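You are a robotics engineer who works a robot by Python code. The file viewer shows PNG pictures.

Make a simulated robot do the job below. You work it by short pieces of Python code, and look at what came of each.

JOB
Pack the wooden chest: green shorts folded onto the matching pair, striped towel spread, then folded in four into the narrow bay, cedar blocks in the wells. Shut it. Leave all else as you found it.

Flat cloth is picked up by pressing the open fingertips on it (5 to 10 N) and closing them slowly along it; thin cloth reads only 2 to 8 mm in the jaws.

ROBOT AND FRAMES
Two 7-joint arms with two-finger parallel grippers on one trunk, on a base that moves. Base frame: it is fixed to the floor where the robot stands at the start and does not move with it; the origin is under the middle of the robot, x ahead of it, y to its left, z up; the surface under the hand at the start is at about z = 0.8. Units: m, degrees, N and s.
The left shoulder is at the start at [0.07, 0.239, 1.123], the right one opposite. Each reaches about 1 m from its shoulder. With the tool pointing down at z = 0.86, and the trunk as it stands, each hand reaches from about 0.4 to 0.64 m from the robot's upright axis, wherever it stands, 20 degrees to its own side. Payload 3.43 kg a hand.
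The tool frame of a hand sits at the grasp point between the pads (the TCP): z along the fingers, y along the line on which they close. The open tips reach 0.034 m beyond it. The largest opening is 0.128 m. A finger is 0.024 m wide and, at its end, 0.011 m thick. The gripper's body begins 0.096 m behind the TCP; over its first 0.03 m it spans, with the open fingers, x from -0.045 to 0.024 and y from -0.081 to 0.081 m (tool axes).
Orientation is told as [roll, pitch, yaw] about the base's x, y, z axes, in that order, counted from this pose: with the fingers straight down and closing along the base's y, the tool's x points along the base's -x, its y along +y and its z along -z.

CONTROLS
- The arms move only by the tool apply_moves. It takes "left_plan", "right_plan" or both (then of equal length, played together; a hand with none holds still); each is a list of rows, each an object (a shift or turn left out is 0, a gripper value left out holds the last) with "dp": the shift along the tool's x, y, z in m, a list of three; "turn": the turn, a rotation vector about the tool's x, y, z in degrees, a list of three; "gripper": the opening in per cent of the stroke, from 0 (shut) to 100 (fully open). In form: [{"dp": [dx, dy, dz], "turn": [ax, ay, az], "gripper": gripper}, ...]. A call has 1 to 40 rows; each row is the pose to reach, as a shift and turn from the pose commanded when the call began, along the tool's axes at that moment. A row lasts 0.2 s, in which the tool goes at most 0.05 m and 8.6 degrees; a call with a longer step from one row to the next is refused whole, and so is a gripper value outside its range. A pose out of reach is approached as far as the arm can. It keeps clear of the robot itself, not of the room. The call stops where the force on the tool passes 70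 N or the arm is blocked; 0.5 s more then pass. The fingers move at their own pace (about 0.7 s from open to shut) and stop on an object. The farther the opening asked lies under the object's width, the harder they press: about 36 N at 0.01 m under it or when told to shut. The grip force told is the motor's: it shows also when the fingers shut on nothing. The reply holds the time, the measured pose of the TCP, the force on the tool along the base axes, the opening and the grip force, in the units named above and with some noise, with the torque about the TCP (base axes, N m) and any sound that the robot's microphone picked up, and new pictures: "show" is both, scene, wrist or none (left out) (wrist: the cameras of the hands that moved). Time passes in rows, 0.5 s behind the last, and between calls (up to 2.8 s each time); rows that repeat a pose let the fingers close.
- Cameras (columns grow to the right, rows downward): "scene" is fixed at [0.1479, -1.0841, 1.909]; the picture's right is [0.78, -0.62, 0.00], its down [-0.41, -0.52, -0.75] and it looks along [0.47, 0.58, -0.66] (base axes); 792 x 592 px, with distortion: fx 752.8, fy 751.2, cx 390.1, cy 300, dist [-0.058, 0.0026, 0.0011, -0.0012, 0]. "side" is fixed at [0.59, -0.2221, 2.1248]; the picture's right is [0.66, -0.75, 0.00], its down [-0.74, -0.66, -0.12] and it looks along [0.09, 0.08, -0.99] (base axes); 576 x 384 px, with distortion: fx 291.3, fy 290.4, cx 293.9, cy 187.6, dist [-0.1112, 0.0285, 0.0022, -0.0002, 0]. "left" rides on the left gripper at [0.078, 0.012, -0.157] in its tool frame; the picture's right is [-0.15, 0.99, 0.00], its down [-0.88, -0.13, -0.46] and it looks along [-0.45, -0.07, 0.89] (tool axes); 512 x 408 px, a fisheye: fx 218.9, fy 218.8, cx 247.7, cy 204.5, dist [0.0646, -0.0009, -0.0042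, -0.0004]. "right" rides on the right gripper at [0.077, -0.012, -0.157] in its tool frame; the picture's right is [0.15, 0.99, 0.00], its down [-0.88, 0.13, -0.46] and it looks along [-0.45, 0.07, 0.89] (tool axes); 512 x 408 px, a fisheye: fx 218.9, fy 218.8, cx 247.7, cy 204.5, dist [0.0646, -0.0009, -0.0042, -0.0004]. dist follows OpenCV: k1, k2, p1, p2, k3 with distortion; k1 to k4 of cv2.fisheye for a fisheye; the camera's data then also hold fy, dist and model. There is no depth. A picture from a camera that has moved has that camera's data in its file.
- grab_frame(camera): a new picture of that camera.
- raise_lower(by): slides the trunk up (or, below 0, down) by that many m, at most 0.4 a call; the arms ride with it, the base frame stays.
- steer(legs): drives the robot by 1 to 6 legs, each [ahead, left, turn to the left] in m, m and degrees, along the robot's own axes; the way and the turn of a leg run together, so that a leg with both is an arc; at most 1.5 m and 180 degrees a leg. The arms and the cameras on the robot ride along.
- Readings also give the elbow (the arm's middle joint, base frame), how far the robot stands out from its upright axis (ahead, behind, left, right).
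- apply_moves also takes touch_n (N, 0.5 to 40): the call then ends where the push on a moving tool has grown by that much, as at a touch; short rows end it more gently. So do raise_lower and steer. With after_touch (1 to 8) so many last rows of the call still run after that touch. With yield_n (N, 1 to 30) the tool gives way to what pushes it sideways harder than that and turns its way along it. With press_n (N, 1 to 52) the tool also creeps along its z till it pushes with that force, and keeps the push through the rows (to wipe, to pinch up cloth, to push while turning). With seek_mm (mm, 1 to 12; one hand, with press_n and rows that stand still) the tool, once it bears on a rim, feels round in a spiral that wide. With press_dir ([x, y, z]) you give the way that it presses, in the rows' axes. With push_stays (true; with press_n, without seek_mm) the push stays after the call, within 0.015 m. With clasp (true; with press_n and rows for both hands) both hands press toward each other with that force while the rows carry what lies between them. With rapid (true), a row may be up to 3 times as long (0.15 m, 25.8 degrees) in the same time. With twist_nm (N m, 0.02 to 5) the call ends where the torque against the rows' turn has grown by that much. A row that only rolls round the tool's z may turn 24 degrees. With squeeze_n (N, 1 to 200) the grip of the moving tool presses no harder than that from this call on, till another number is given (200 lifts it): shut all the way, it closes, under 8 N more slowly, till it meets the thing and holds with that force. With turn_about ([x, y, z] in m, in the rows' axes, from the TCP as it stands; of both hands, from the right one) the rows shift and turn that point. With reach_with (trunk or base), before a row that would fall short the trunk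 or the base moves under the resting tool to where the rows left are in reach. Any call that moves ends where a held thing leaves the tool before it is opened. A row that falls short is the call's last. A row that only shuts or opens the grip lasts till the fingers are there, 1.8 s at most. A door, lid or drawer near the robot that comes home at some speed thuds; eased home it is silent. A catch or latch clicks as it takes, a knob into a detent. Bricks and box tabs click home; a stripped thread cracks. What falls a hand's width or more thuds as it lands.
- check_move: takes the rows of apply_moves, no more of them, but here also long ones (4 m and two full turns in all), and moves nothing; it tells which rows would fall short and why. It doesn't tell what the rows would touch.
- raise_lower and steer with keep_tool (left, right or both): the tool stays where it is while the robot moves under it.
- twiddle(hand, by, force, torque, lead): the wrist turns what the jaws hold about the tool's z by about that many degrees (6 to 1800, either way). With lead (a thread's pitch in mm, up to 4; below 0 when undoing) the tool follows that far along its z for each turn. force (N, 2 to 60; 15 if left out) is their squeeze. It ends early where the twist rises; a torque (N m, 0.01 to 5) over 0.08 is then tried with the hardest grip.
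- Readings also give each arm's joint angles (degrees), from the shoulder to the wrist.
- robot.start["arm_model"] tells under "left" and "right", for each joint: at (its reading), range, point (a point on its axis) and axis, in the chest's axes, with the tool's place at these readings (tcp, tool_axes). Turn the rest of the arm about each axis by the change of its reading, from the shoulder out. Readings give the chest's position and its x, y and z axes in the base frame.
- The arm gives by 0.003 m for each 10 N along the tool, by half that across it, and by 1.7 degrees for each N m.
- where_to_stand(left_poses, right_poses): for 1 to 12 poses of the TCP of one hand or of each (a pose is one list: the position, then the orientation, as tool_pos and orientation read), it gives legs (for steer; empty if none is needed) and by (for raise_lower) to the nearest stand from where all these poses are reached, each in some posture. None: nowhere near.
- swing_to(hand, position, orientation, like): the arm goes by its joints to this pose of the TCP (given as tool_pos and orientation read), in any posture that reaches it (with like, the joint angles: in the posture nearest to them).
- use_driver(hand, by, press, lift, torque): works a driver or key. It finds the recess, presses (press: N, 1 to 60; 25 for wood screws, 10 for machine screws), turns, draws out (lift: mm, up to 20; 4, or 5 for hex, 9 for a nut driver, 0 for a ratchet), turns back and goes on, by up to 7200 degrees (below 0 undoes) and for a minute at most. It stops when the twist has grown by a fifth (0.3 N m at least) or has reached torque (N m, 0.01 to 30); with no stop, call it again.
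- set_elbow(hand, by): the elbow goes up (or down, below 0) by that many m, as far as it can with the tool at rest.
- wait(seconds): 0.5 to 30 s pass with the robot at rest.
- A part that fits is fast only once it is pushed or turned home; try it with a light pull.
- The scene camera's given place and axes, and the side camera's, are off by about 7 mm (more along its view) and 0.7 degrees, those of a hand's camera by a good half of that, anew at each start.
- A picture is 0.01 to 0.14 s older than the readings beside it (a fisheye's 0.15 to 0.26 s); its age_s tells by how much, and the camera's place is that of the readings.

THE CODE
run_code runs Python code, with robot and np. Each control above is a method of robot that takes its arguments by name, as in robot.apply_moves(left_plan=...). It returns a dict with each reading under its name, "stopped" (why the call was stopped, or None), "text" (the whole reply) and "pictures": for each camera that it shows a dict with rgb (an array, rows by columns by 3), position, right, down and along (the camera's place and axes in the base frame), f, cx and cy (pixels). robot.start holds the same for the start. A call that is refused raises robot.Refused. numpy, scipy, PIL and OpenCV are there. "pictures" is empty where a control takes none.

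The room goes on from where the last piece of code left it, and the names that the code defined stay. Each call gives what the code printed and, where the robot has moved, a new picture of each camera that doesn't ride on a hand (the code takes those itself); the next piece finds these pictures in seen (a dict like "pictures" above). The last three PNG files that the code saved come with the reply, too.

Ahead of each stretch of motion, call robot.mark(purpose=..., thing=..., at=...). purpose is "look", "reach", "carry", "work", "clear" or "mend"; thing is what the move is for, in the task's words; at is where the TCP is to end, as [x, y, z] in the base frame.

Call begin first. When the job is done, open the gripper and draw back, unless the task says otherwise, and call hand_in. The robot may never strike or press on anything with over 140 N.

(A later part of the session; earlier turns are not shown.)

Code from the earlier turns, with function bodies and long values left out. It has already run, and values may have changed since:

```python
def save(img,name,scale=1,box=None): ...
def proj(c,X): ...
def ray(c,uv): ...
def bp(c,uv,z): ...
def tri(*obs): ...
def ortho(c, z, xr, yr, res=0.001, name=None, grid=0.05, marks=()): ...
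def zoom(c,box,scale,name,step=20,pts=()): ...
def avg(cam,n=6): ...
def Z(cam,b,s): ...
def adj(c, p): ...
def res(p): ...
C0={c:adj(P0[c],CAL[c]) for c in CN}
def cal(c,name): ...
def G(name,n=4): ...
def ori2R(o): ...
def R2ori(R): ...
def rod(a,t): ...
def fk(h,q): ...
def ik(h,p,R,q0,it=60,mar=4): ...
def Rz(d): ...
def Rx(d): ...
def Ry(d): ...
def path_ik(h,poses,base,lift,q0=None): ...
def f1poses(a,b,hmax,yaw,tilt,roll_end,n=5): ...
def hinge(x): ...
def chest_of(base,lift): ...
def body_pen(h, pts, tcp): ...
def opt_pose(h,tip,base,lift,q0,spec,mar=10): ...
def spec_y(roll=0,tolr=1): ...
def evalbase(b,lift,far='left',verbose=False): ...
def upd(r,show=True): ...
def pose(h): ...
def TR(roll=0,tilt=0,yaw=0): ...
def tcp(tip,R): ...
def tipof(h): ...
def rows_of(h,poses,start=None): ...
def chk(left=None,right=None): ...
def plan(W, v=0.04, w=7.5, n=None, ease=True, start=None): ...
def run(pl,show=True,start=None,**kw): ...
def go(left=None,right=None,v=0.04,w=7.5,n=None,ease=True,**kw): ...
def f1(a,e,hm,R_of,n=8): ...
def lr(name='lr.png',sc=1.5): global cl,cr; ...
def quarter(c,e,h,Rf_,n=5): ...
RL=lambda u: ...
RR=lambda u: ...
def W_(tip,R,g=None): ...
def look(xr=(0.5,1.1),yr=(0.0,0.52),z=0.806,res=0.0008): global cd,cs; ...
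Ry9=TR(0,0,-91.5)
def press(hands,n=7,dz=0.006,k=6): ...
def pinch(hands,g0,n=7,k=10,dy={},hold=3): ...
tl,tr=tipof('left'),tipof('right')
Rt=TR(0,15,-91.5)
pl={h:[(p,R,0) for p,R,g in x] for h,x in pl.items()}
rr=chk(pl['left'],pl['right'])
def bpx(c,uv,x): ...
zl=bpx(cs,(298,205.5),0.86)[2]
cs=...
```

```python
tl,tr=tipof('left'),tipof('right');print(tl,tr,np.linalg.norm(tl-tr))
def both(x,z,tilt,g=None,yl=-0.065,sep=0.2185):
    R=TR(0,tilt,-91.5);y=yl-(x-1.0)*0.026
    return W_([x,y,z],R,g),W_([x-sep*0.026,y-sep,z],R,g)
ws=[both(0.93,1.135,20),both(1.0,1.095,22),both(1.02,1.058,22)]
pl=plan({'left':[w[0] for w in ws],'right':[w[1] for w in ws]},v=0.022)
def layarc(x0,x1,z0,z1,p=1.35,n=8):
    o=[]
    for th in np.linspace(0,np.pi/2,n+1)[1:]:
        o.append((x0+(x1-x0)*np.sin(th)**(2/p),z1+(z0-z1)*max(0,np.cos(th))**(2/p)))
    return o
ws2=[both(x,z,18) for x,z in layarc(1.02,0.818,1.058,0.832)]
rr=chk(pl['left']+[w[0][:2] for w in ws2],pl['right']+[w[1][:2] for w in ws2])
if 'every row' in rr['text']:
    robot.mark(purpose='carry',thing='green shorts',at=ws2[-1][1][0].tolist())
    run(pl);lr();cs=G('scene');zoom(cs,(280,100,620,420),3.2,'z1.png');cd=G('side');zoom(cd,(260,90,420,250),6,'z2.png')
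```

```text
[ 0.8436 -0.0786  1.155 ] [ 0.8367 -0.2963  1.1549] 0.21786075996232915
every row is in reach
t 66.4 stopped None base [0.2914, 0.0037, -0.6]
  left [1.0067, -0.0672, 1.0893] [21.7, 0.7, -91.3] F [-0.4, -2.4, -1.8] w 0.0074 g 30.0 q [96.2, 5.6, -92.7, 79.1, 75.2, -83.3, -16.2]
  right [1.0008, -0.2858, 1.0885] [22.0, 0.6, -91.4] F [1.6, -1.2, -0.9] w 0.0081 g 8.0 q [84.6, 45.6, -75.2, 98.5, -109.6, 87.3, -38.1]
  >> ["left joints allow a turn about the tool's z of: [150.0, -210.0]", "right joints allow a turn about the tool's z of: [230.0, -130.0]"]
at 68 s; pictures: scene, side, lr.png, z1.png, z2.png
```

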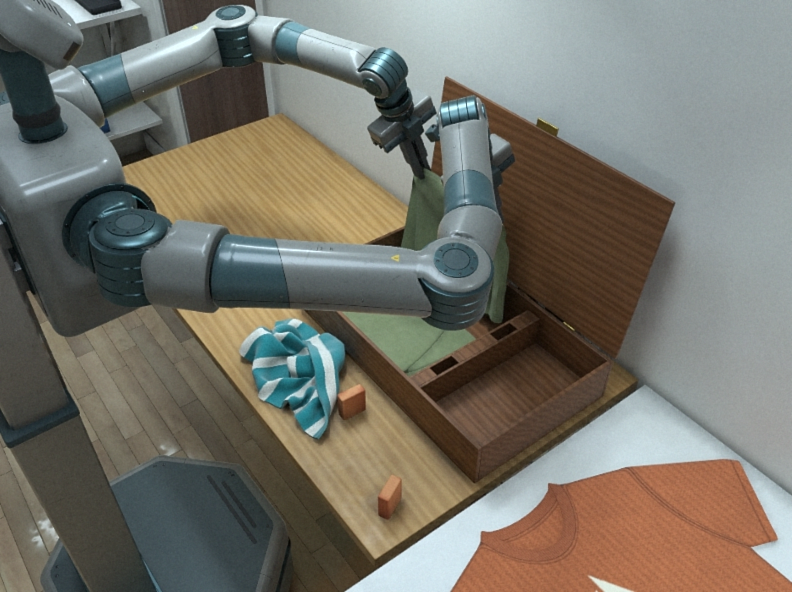

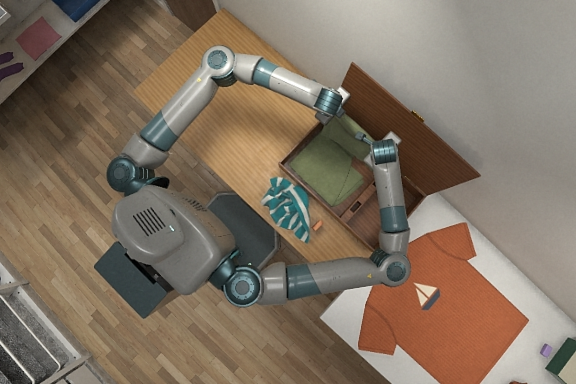

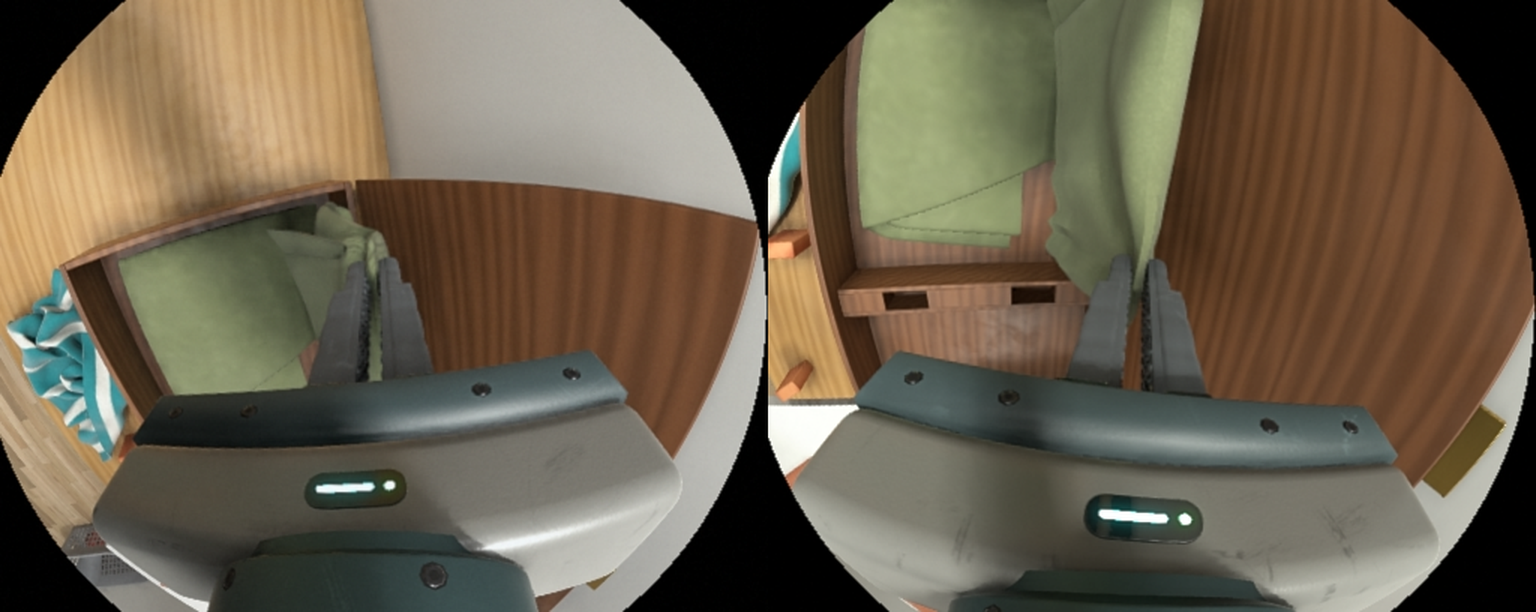

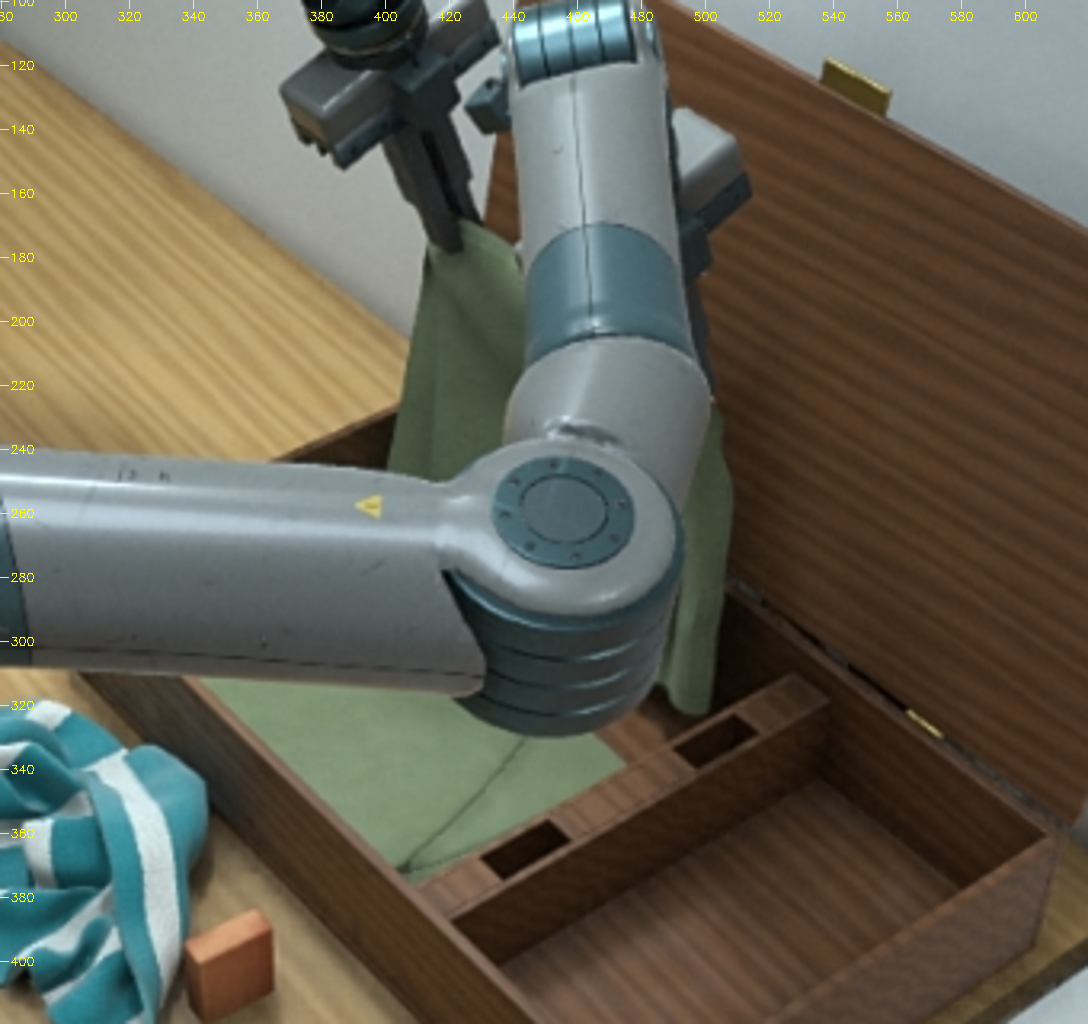

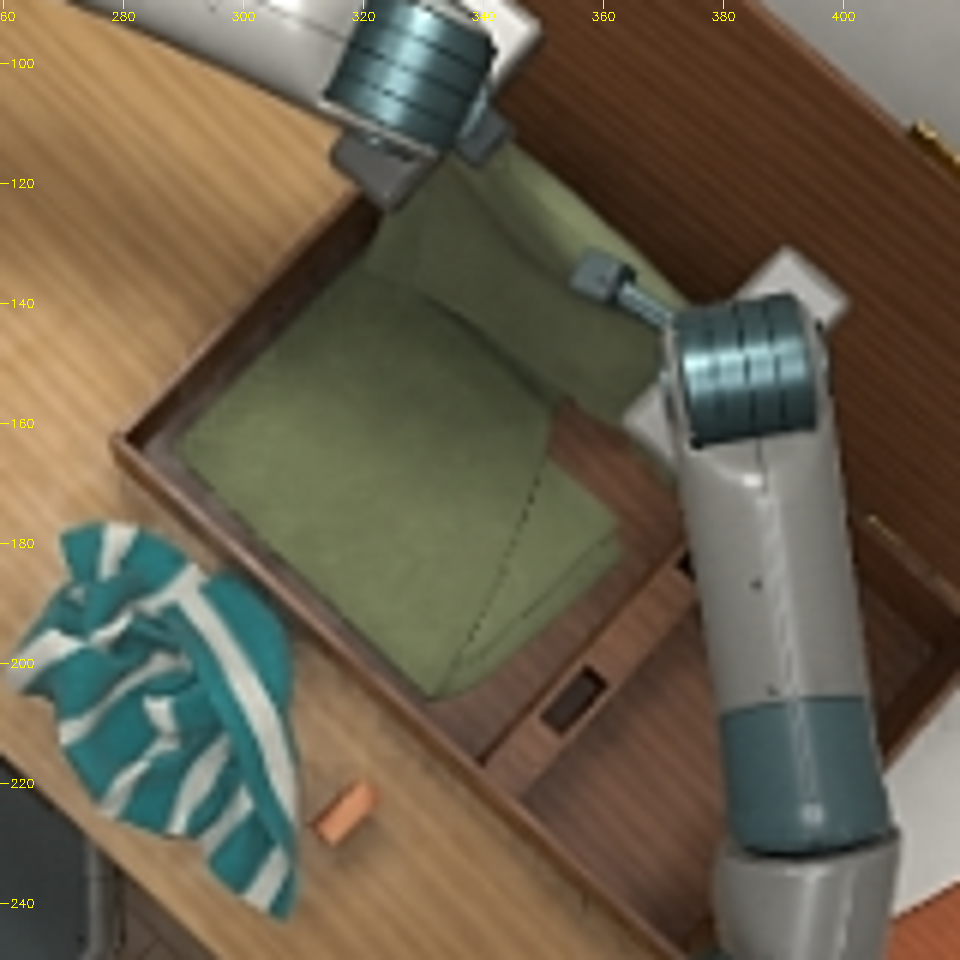

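```python
pts=[(1.026,1.047)]+layarc(1.026,0.815,1.047,0.834,p=1.25)
ws=[both(x,z,22-6*i/8) for i,(x,z) in enumerate(pts)]
pl=plan({'left':[w[0] for w in ws],'right':[w[1] for w in ws]},v=0.02)
rr=chk(pl['left'],pl['right'])
if 'every row' in rr['text']:
    run(pl);look((0.7,1.1),(-0.42,0.02),0.825,0.0007)
```

```text
every row is in reach
t 71.7 stopped None base [0.2914, 0.0037, -0.6]
  left [0.8063, -0.0613, 0.87] [16.7, 0.1, -91.6] F [0.7, -1.8, 10.1] w 0.0074 g 30.4 q [78.8, 8.0, -104.9, 107.6, 57.4, -81.9, 14.5]
  right [0.7994, -0.2781, 0.8698] [16.1, 0.4, -91.5] F [0.8, 0.0, 6.5] w 0.0084 g 8.8 q [62.6, 56.7, -86.1, 126.1, -128.9, 78.2, -16.3]
  >> ["left joints allow a turn about the tool's z of: [210.0, -190.0]", "right joints allow a turn about the tool's z of: [230.0, -180.0]"]
at 72 s; pictures: scene, side, lr.png, o.png
```

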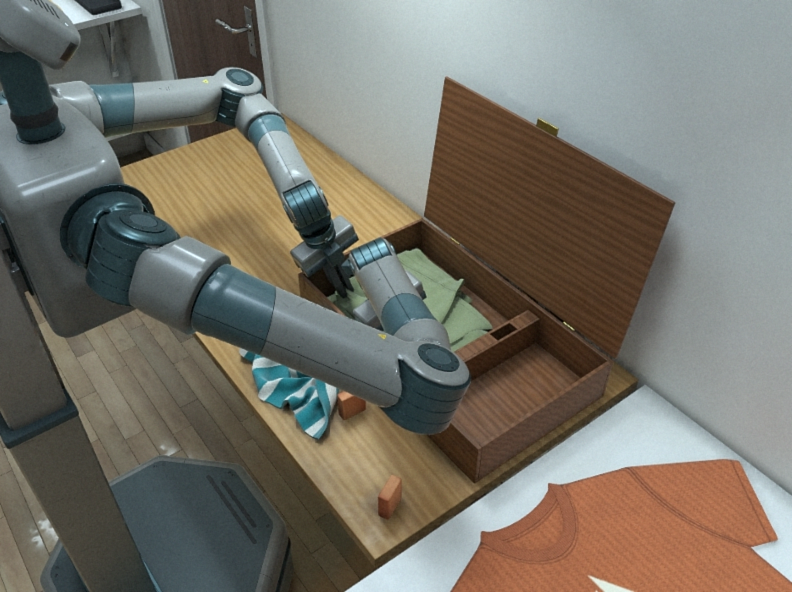

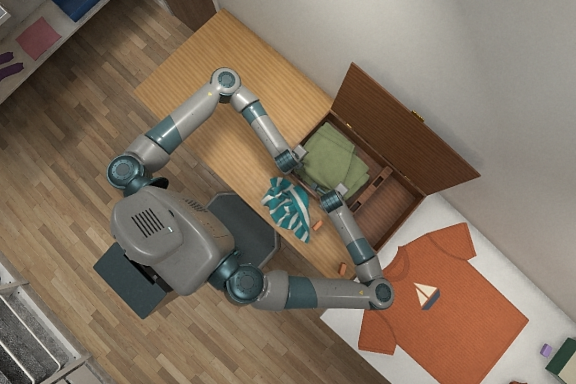

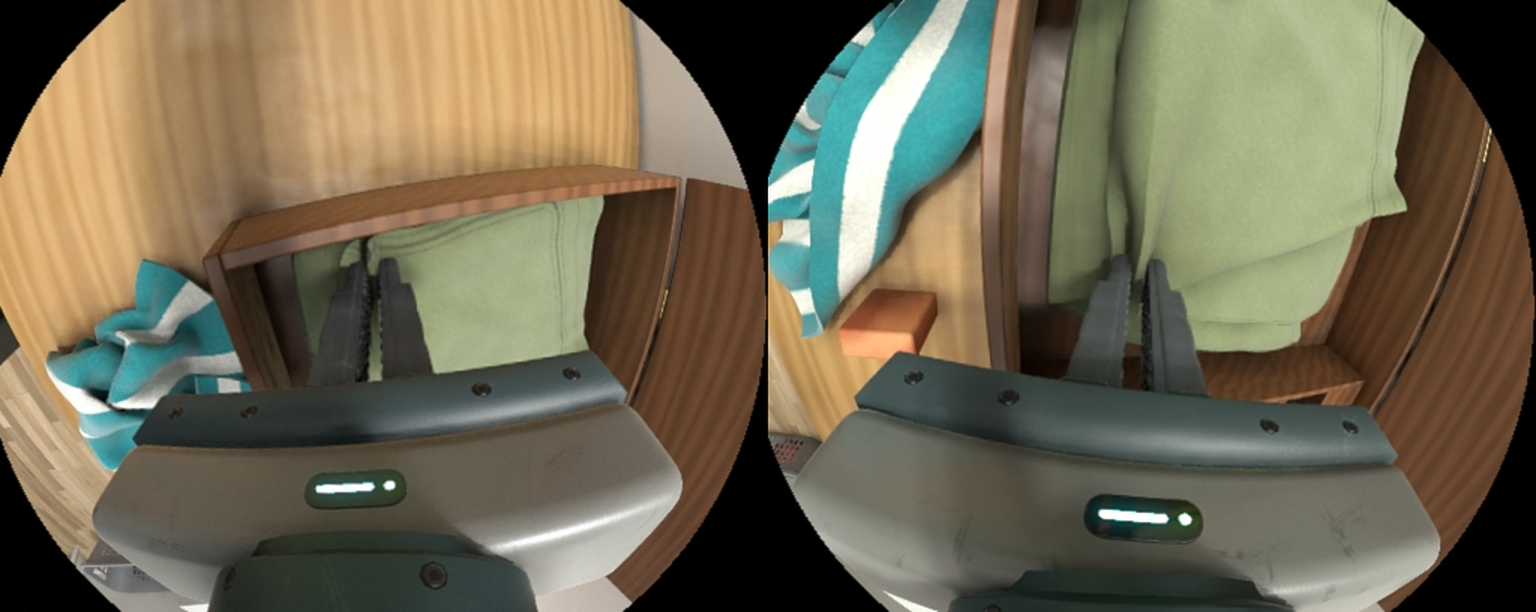

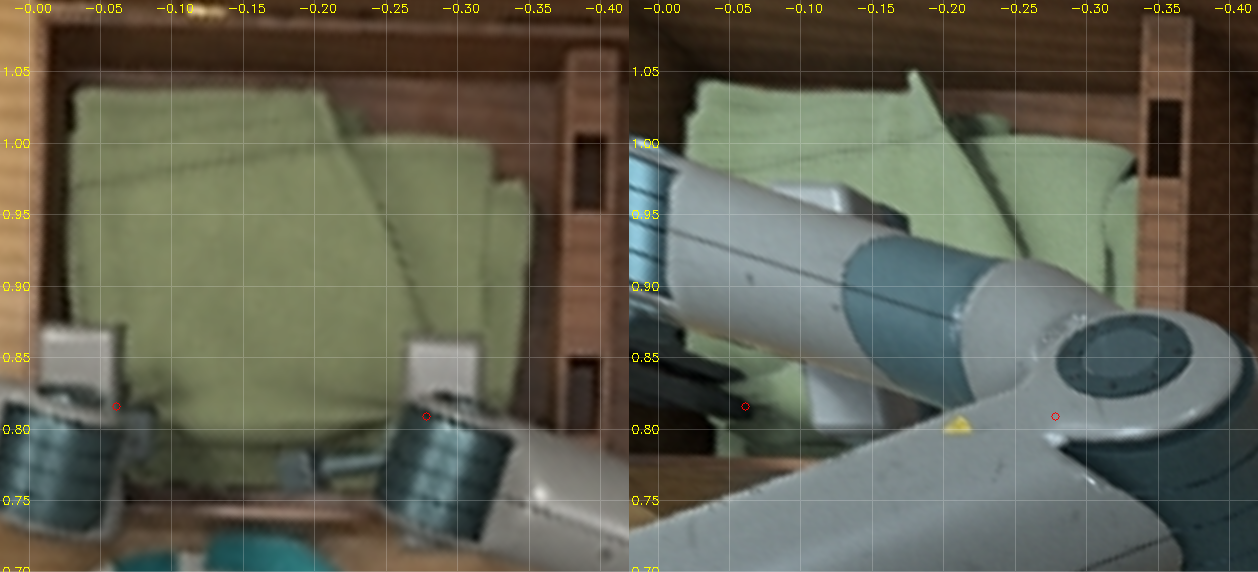

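```python
ws=[both(0.815,0.840,15,22),both(0.810,0.846,8,22),both(0.800,0.868,3,22),both(0.795,0.93,0,22),both(0.77,0.985,0,30)]
pa=plan({'left':[ws[0][0]],'right':[ws[0][1]]},n=3,ease=False)
pb=plan({'left':[w[0] for w in ws[1:]],'right':[w[1] for w in ws[1:]]},v=0.025,w=4,start={'left':ws[0][0][:2],'right':ws[0][1][:2]})
pl={h:[(p,R,22) for p,R,g in pa[h]+pb[h]] for h in pa}
rr=chk(pl['left'],pl['right'])
if 'every row' in rr['text']:
    robot.mark(purpose='clear',thing='green shorts',at=ws[-1][1][0].tolist())
    run(pl);look((0.48,1.1),(-0.42,0.05),0.825,0.0007)
```

```text
every row is in reach
t 74.9 stopped None base [0.2914, 0.0037, -0.6]
  left [0.7713, -0.0588, 1.0148] [-0.4, 0.2, -91.4] F [0.8, 0.6, -0.7] w 0.0285 g 0.2 q [89.3, 9.8, -91.5, 108.3, 89.0, -88.7, 7.6]
  right [0.765, -0.2788, 1.0167] [0.1, 0.1, -91.6] F [0.6, -0.5, -0.9] w 0.0285 g 0.0 q [78.5, 56.7, -77.7, 127.5, -93.6, 95.8, -19.1]
  >> ["left joints allow a turn about the tool's z of: [170.0, -160.0]", "right joints allow a turn about the tool's z of: [190.0, -150.0]"]
at 75 s; pictures: scene, side, lr.png, o.png
```

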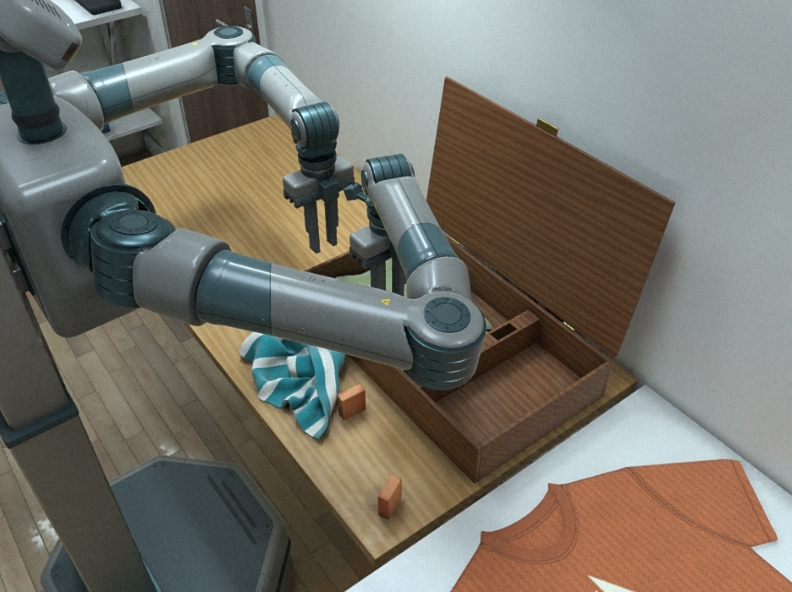

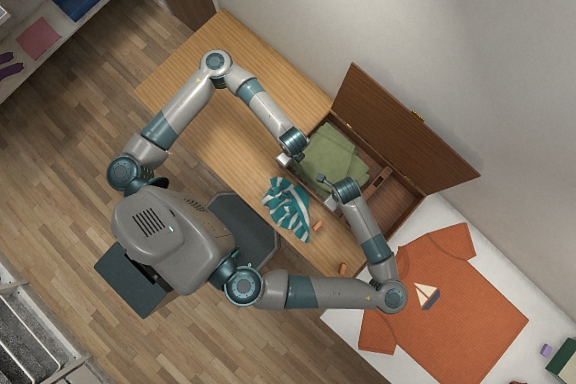

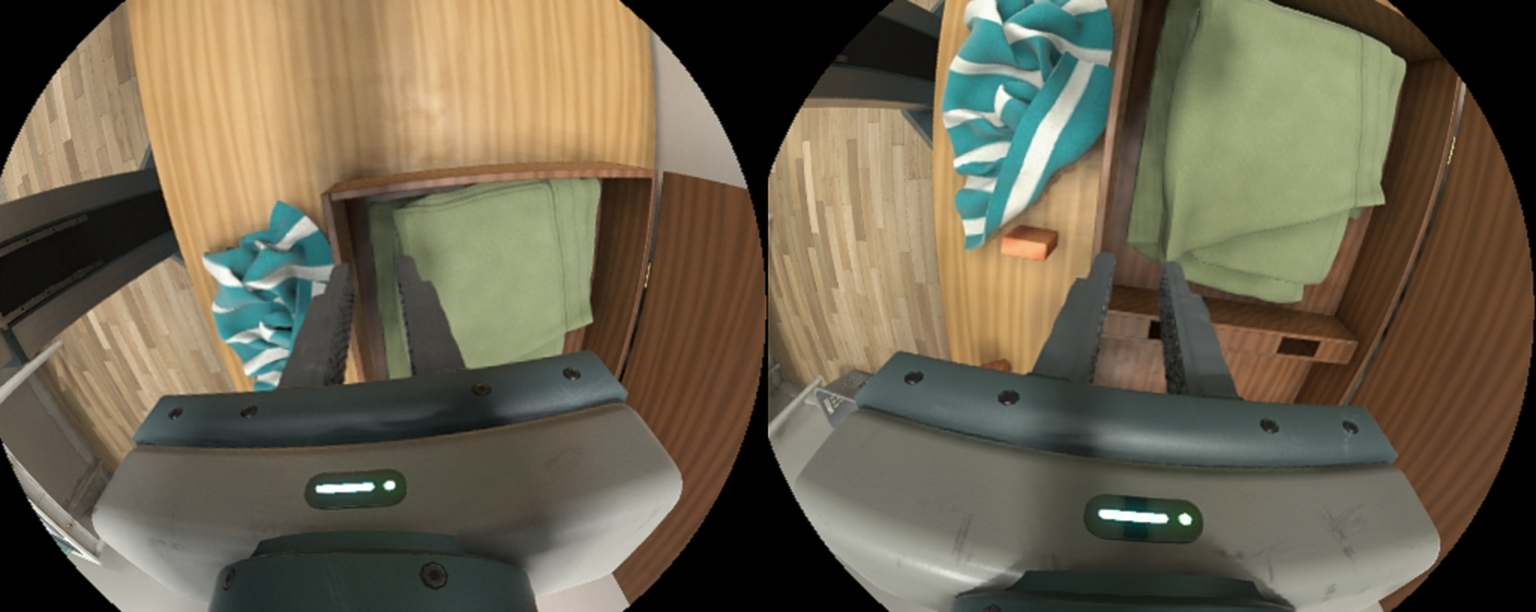

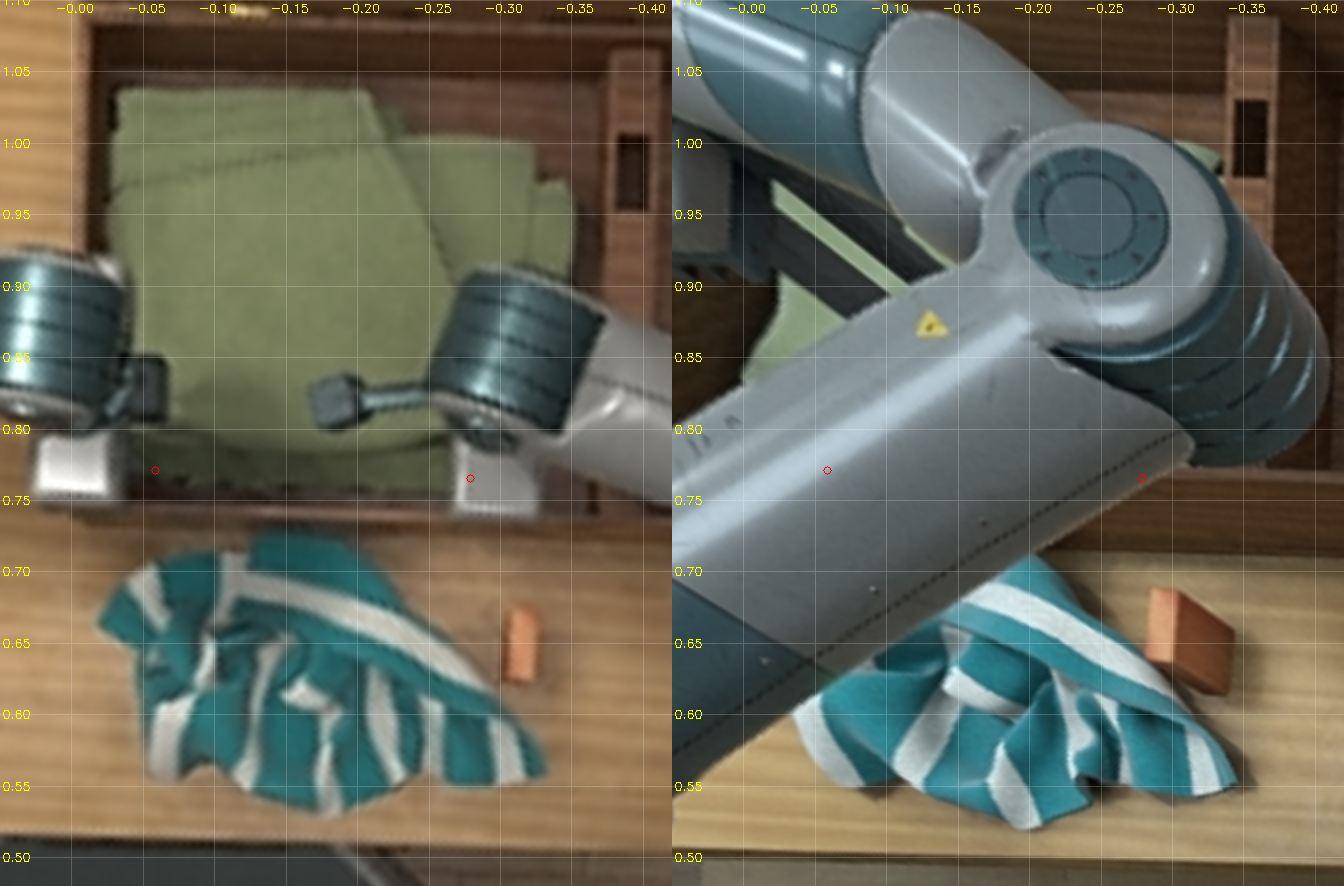

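```python
cl=G('left',8);cr=G('right',8);cs=G('scene',8);cd=G('side',8)
T1=dict(left=cl,right=cr,scene=cs,side=cd)
zoom(cr,(100,0,260,190),6,'z1.png',10)
zoom(cl,(120,120,240,270),7,'z2.png',10)
zoom(cs,(230,310,380,450),7,'z3.png',10)
```

```text
at 75 s; pictures: z1.png, z2.png, z3.png
```

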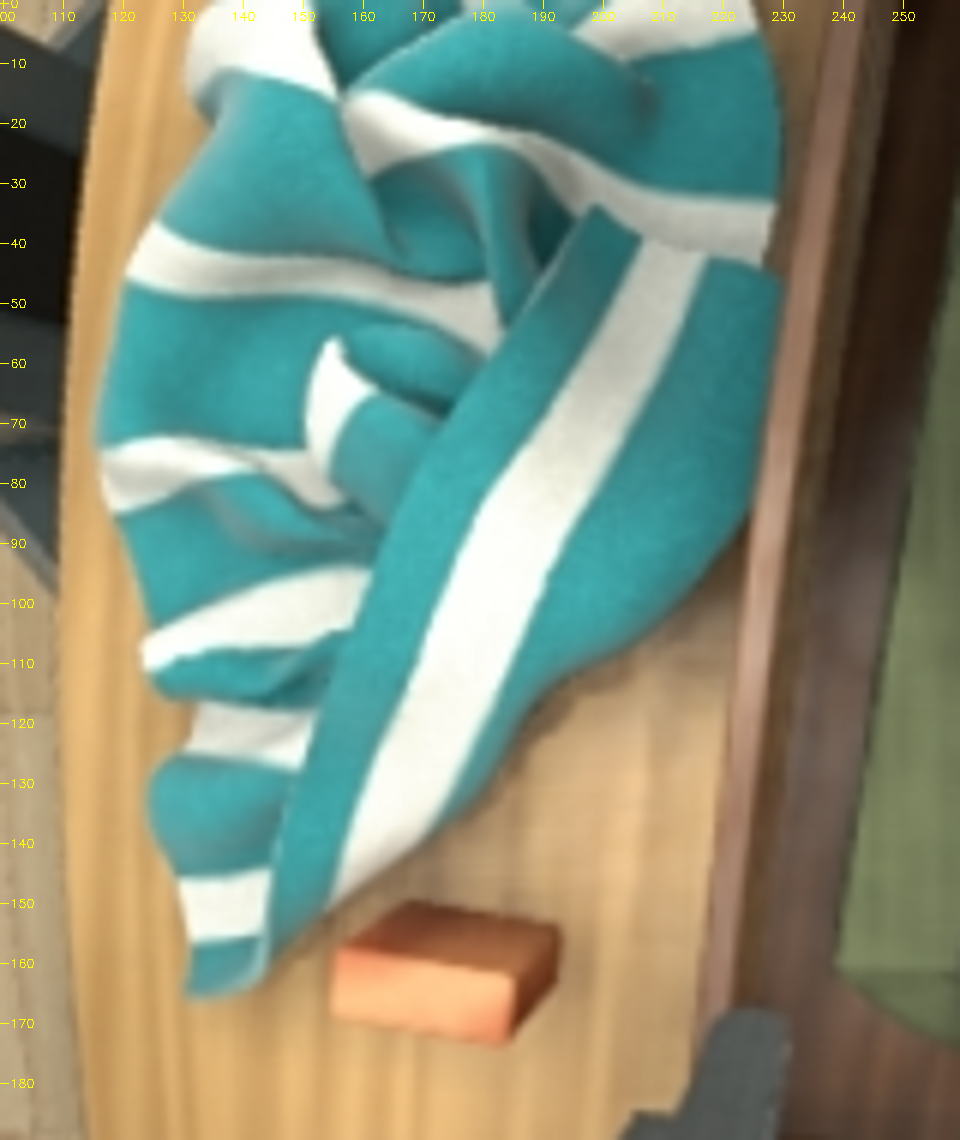

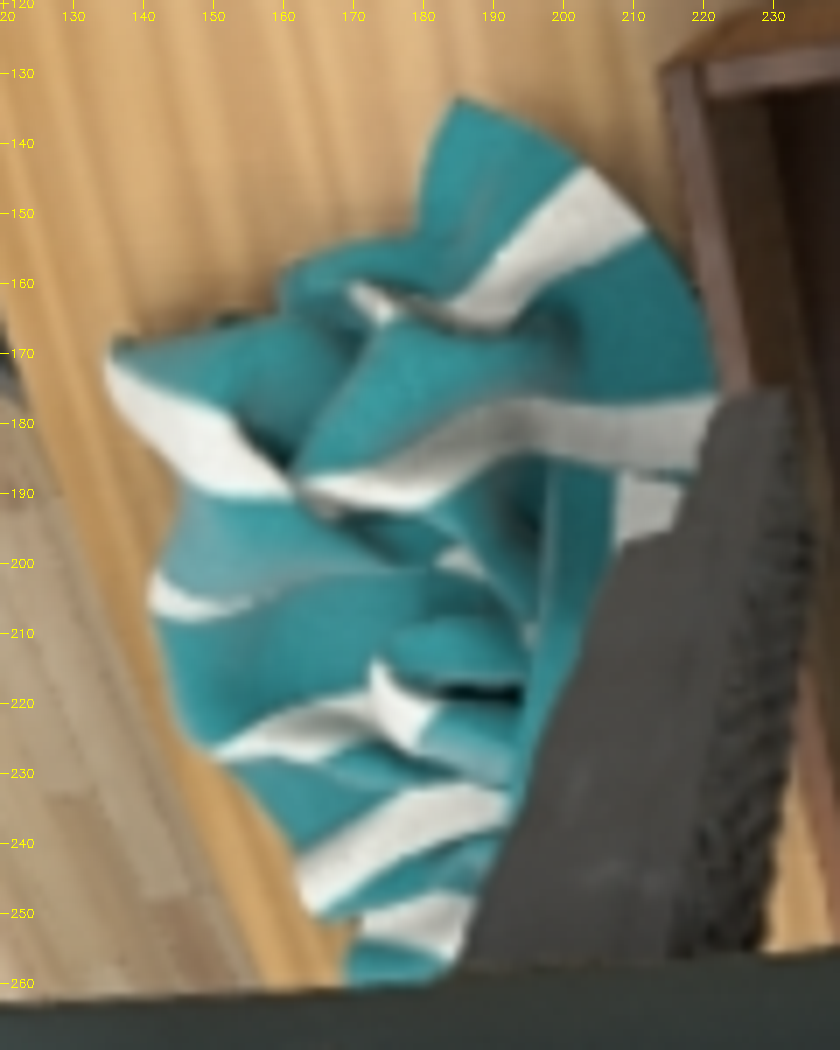

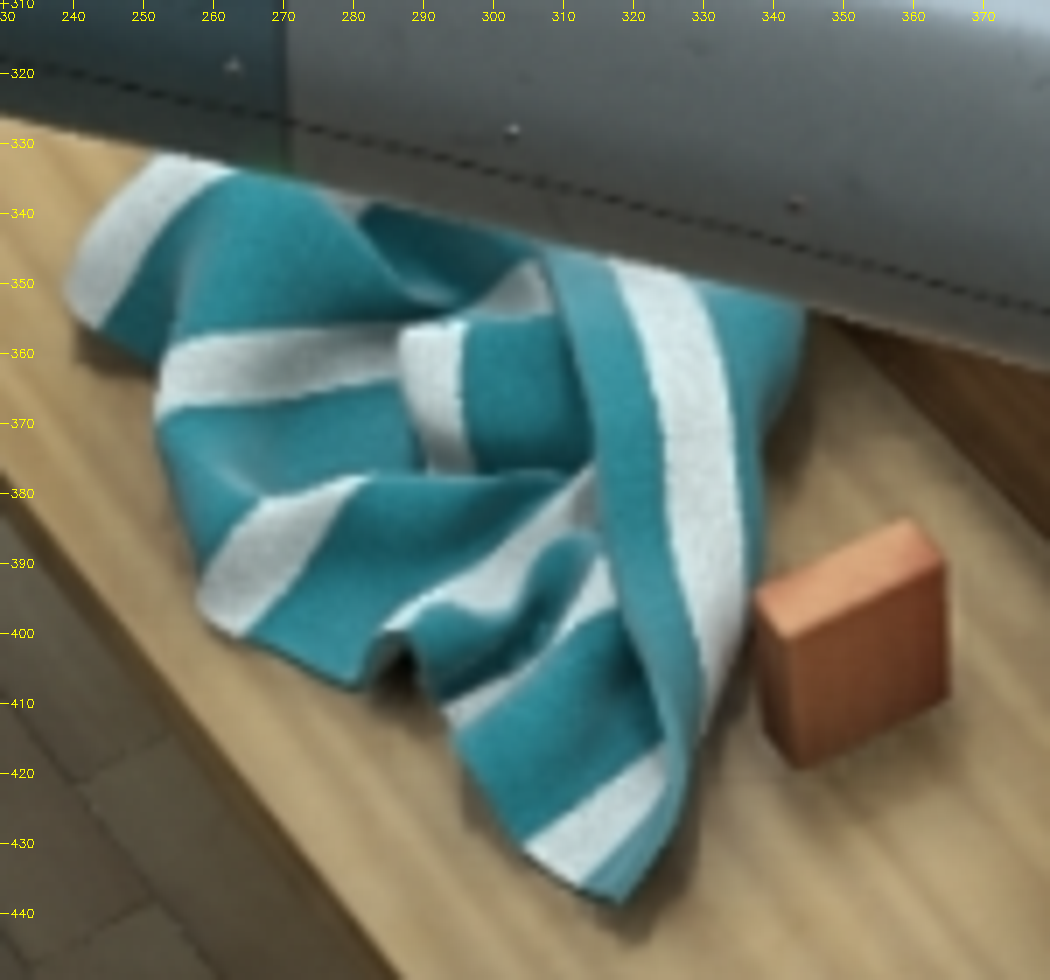

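```python
zoom(C0['left'],(0,130,110,235),9,'z1.png',10)
zoom(C0['right'],(95,145,295,270),6,'z2.png',10)
zoom(cd,(255,168,330,250),12,'z3.png',5)
```

```text
at 75 s; pictures: z1.png, z2.png, z3.png
```

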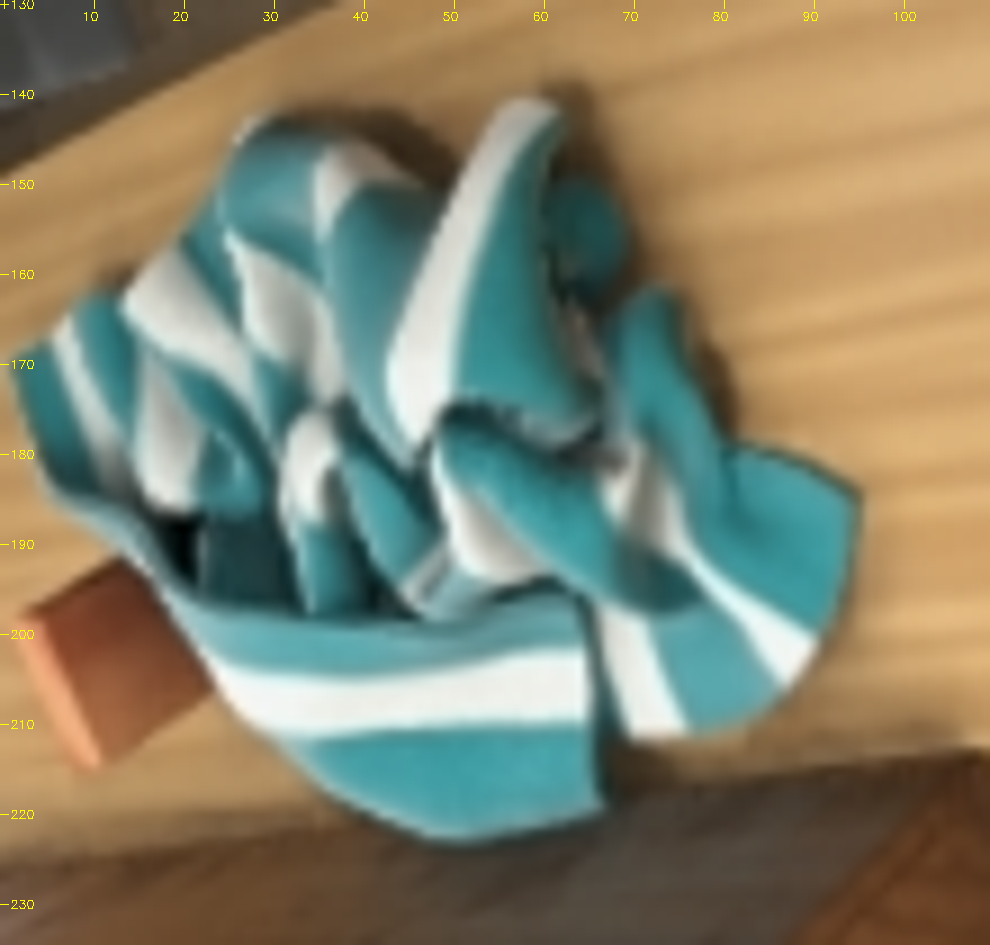

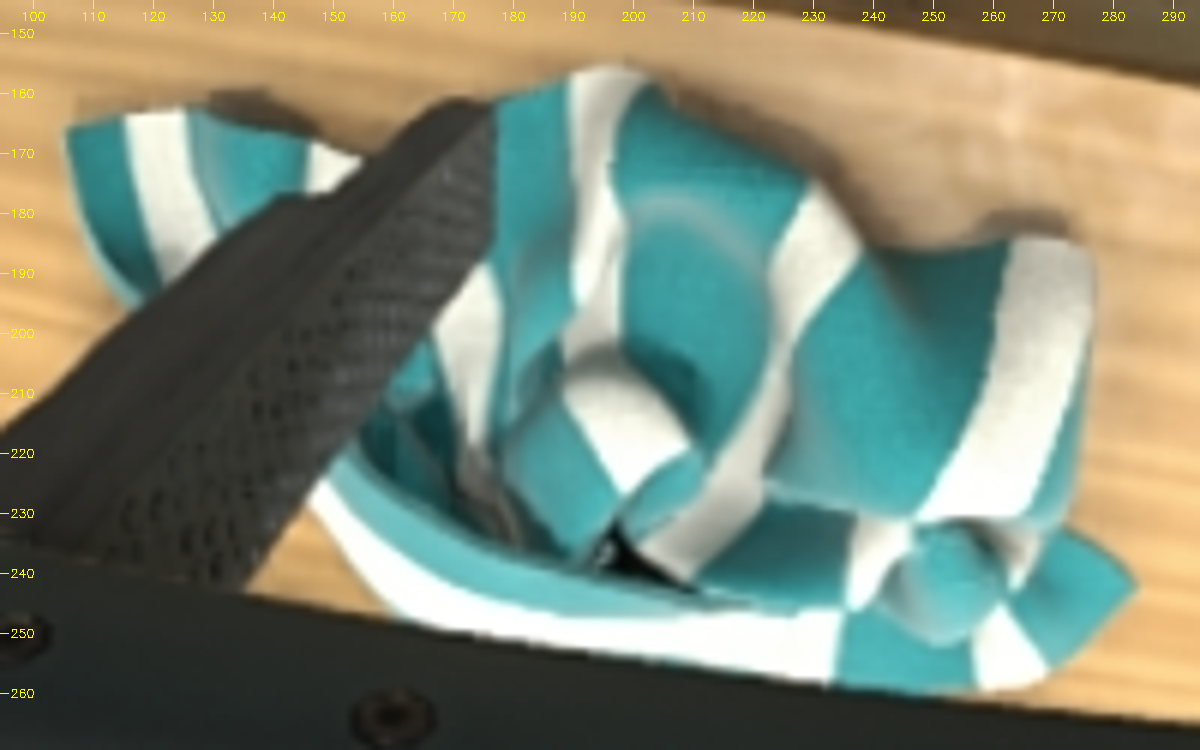

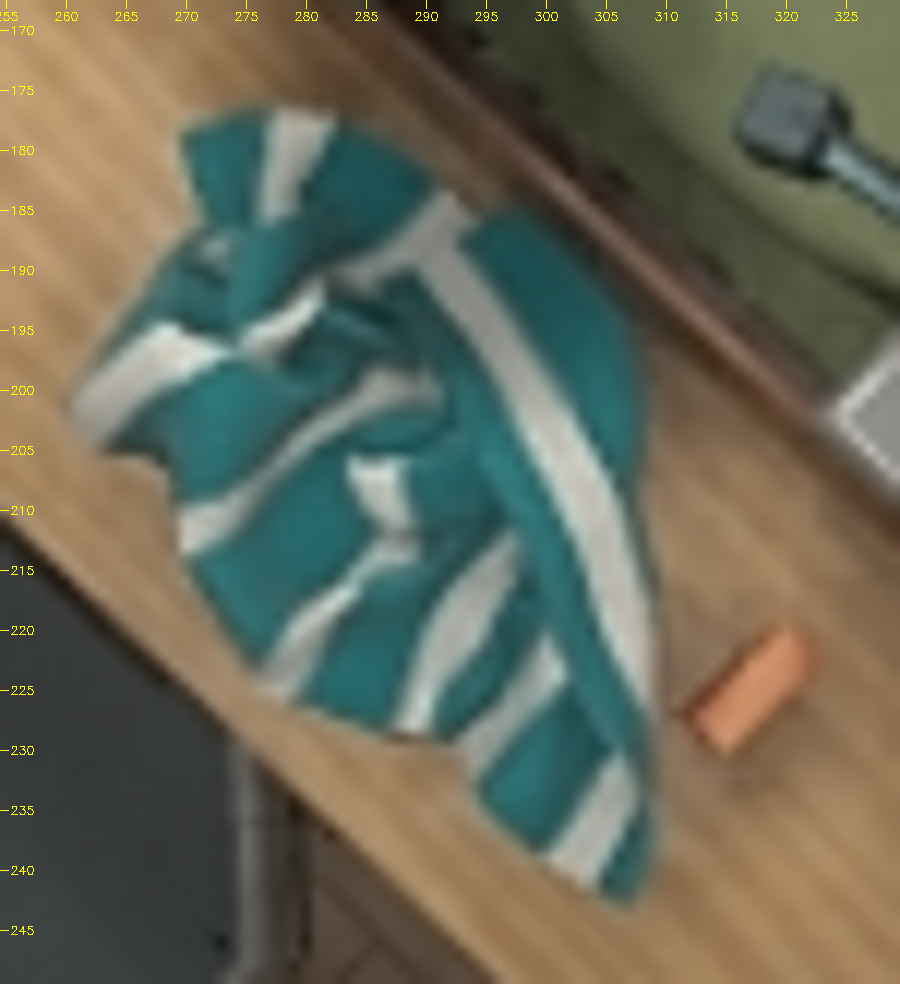

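```python
r1=Z(T1['right'],(100,0),6);l1=Z(T1['left'],(120,120),7);s1=Z(T1['scene'],(230,310),7);d1=Z(T1['side'],(255,168),12);l0=Z(C0['left'],(0,130),9);r0=Z(C0['right'],(95,145),6)
TP={'A':[r1(597,206),l0(575,592),l1(549,460)],
'A_s1':[r1(642,238),l0(585,648),l1(617,470)],
'A_s2':[r1(707,254),l0(590,725)],
'A_fold':[r1(780,278),l0(604,805),d1(510,207)],
'B':[r1(188,994),s1(622,903),r0(64,130),d1(628,908)],
'B_s1':[r1(188,940),s1(580,884),r0(124,115)],
'B_s2':[r1(179,877),s1(524,848),r0(182,108)],
'D':[l1(458,96),l0(858,490),r0(1137,587),d1(180,133)],
'D_s1':[l1(587,166),l0(812,637),r0(1048,668),d1(272,112)],
'D_s2':[l1(648,232),l0(782,690),r0(978,690),d1(335,118)],
'low_s':[r1(774,203),l0(690,735),l1(720,398)],
'low_s2':[r1(762,264),l0(626,738)],
'knob':[r1(335,340),l1(376,660),s1(398,330)],
'blk':[r1(513,975),s1(942,560)],
}
for k,o in TP.items():
    X,e=tri(*o);TP[k]=X;print(k,X,[x.tolist() for x in e])
# short edge: intersect rays of right picture with polyline in the scene / left pictures
def curve_tri(c1,pts1,c2,pts2):
    pts2=np.array(pts2);dense=np.concatenate([np.linspace(a,b,30) for a,b in zip(pts2[:-1],pts2[1:])]);out=[]
    for uv in pts1:
        zs=np.arange(0.8,0.9,0.0005);X=np.array([bp(c1,uv,z) for z in zs]);q=proj(c2,X)
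        d=np.linalg.norm(q[:,None]-dense[None],axis=2).min(1);i=d.argmin();out.append(X[i]);print(X[i],round(d[i],2))
    return out
e1=[r1(*p)[1] for p in [(597,206),(560,260),(520,315),(480,375),(430,450),(380,550),(340,640),(300,770),(272,870),(265,950)]]
print('vs left0');curve_tri(T1['right'],e1,C0['left'],[l0(*p)[1] for p in [(575,592),(530,597),(440,622),(330,618),(200,603),(130,520),(60,500),(10,370)]])
print('vs scene');curve_tri(T1['right'],e1,T1['scene'],[s1(*p)[1] for p in [(545,252),(580,360),(600,500),(625,620),(665,720),(668,800),(622,903)]]);
```

```text
A [ 0.669  -0.1077  0.8142] [[-1.0, 0.6], [-1.1, 0.0], [1.1, -1.9]]
A_s1 [ 0.6836 -0.1151  0.8124] [[0.6, 0.4], [-1.1, -0.3], [0.2, -1.3]]
A_s2 [ 0.7021 -0.1184  0.8172] [[1.1, -0.3], [-0.5, -0.6]]
A_fold [ 0.7232 -0.1258  0.82  ] [[2.3, 1.0], [-0.8, -0.5], [-0.6, -0.1]]
B [ 0.5572 -0.334   0.8123] [[1.2, 1.4], [-1.4, -0.7], [0.6, -0.3], [0.0, 0.1]]
B_s1 [ 0.5542 -0.3185  0.8056] [[0.8, 1.2], [-1.3, -0.3], [0.4, 0.0]]
B_s2 [ 0.5507 -0.2992  0.8045] [[0.3, 1.3], [-0.6, -0.4], [0.9, -0.1]]
D [ 0.6649 -0.0146  0.8005] [[0.6, -1.2], [-0.9, 0.2], [0.7, -0.6], [0.2, 0.2]]
D_s1 [ 0.6942 -0.0374  0.8094] [[0.1, -1.1], [-0.6, -0.2], [0.6, -0.0], [0.4, 0.2]]
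D_s2 [ 0.7067 -0.0566  0.8085] [[1.0, -1.2], [-0.9, -0.0], [0.8, -0.1], [0.2, 0.4]]
low_s [ 0.7144 -0.1018  0.8047] [[0.1, 0.6], [-1.5, -0.4], [0.8, -2.1]]
low_s2 [ 0.713  -0.1184  0.8074] [[-0.2, 0.0], [0.1, 0.1]]
knob [ 0.6123 -0.1482  0.8376] [[-0.3, 0.9], [0.2, -0.5], [-0.2, -0.4]]
blk [ 0.6732 -0.3118  0.8416] [[3.0, 2.4], [-3.3, 0.0]]
vs left0
[ 0.67   -0.1063  0.8125] 0.04
[ 0.6653 -0.1241  0.8255] 0.09
[ 0.6601 -0.1409  0.838 ] 0.08
[ 0.6536 -0.157   0.845 ] 0.13
[ 0.6449 -0.1761  0.852 ] 0.09
[ 0.6353 -0.2003  0.8565] 0.06
[ 0.6224 -0.2226  0.8485] 0.05
[ 0.6078 -0.2571  0.84  ] 0.06
[ 0.5968 -0.2857  0.8355] 0.17
[ 0.5861 -0.3134  0.82  ] 0.09
vs scene
[ 0.6686 -0.1046  0.8065] 8.39
[ 0.6641 -0.1231  0.821 ] 5.72
[ 0.6592 -0.1404  0.835 ] 3.44
[ 0.6549 -0.1576  0.849 ] 0.94
[ 0.6474 -0.1767  0.859 ] 0.15
[ 0.638  -0.2004  0.8635] 0.06
[ 0.6285 -0.2218  0.863 ] 0.05
[ 0.6114 -0.2559  0.848 ] 0.11
[ 0.5992 -0.2844  0.8405] 0.09
[ 0.5776 -0.3188  0.8025] 0.05
at 75 s; pictures: none, as the robot has not moved
```

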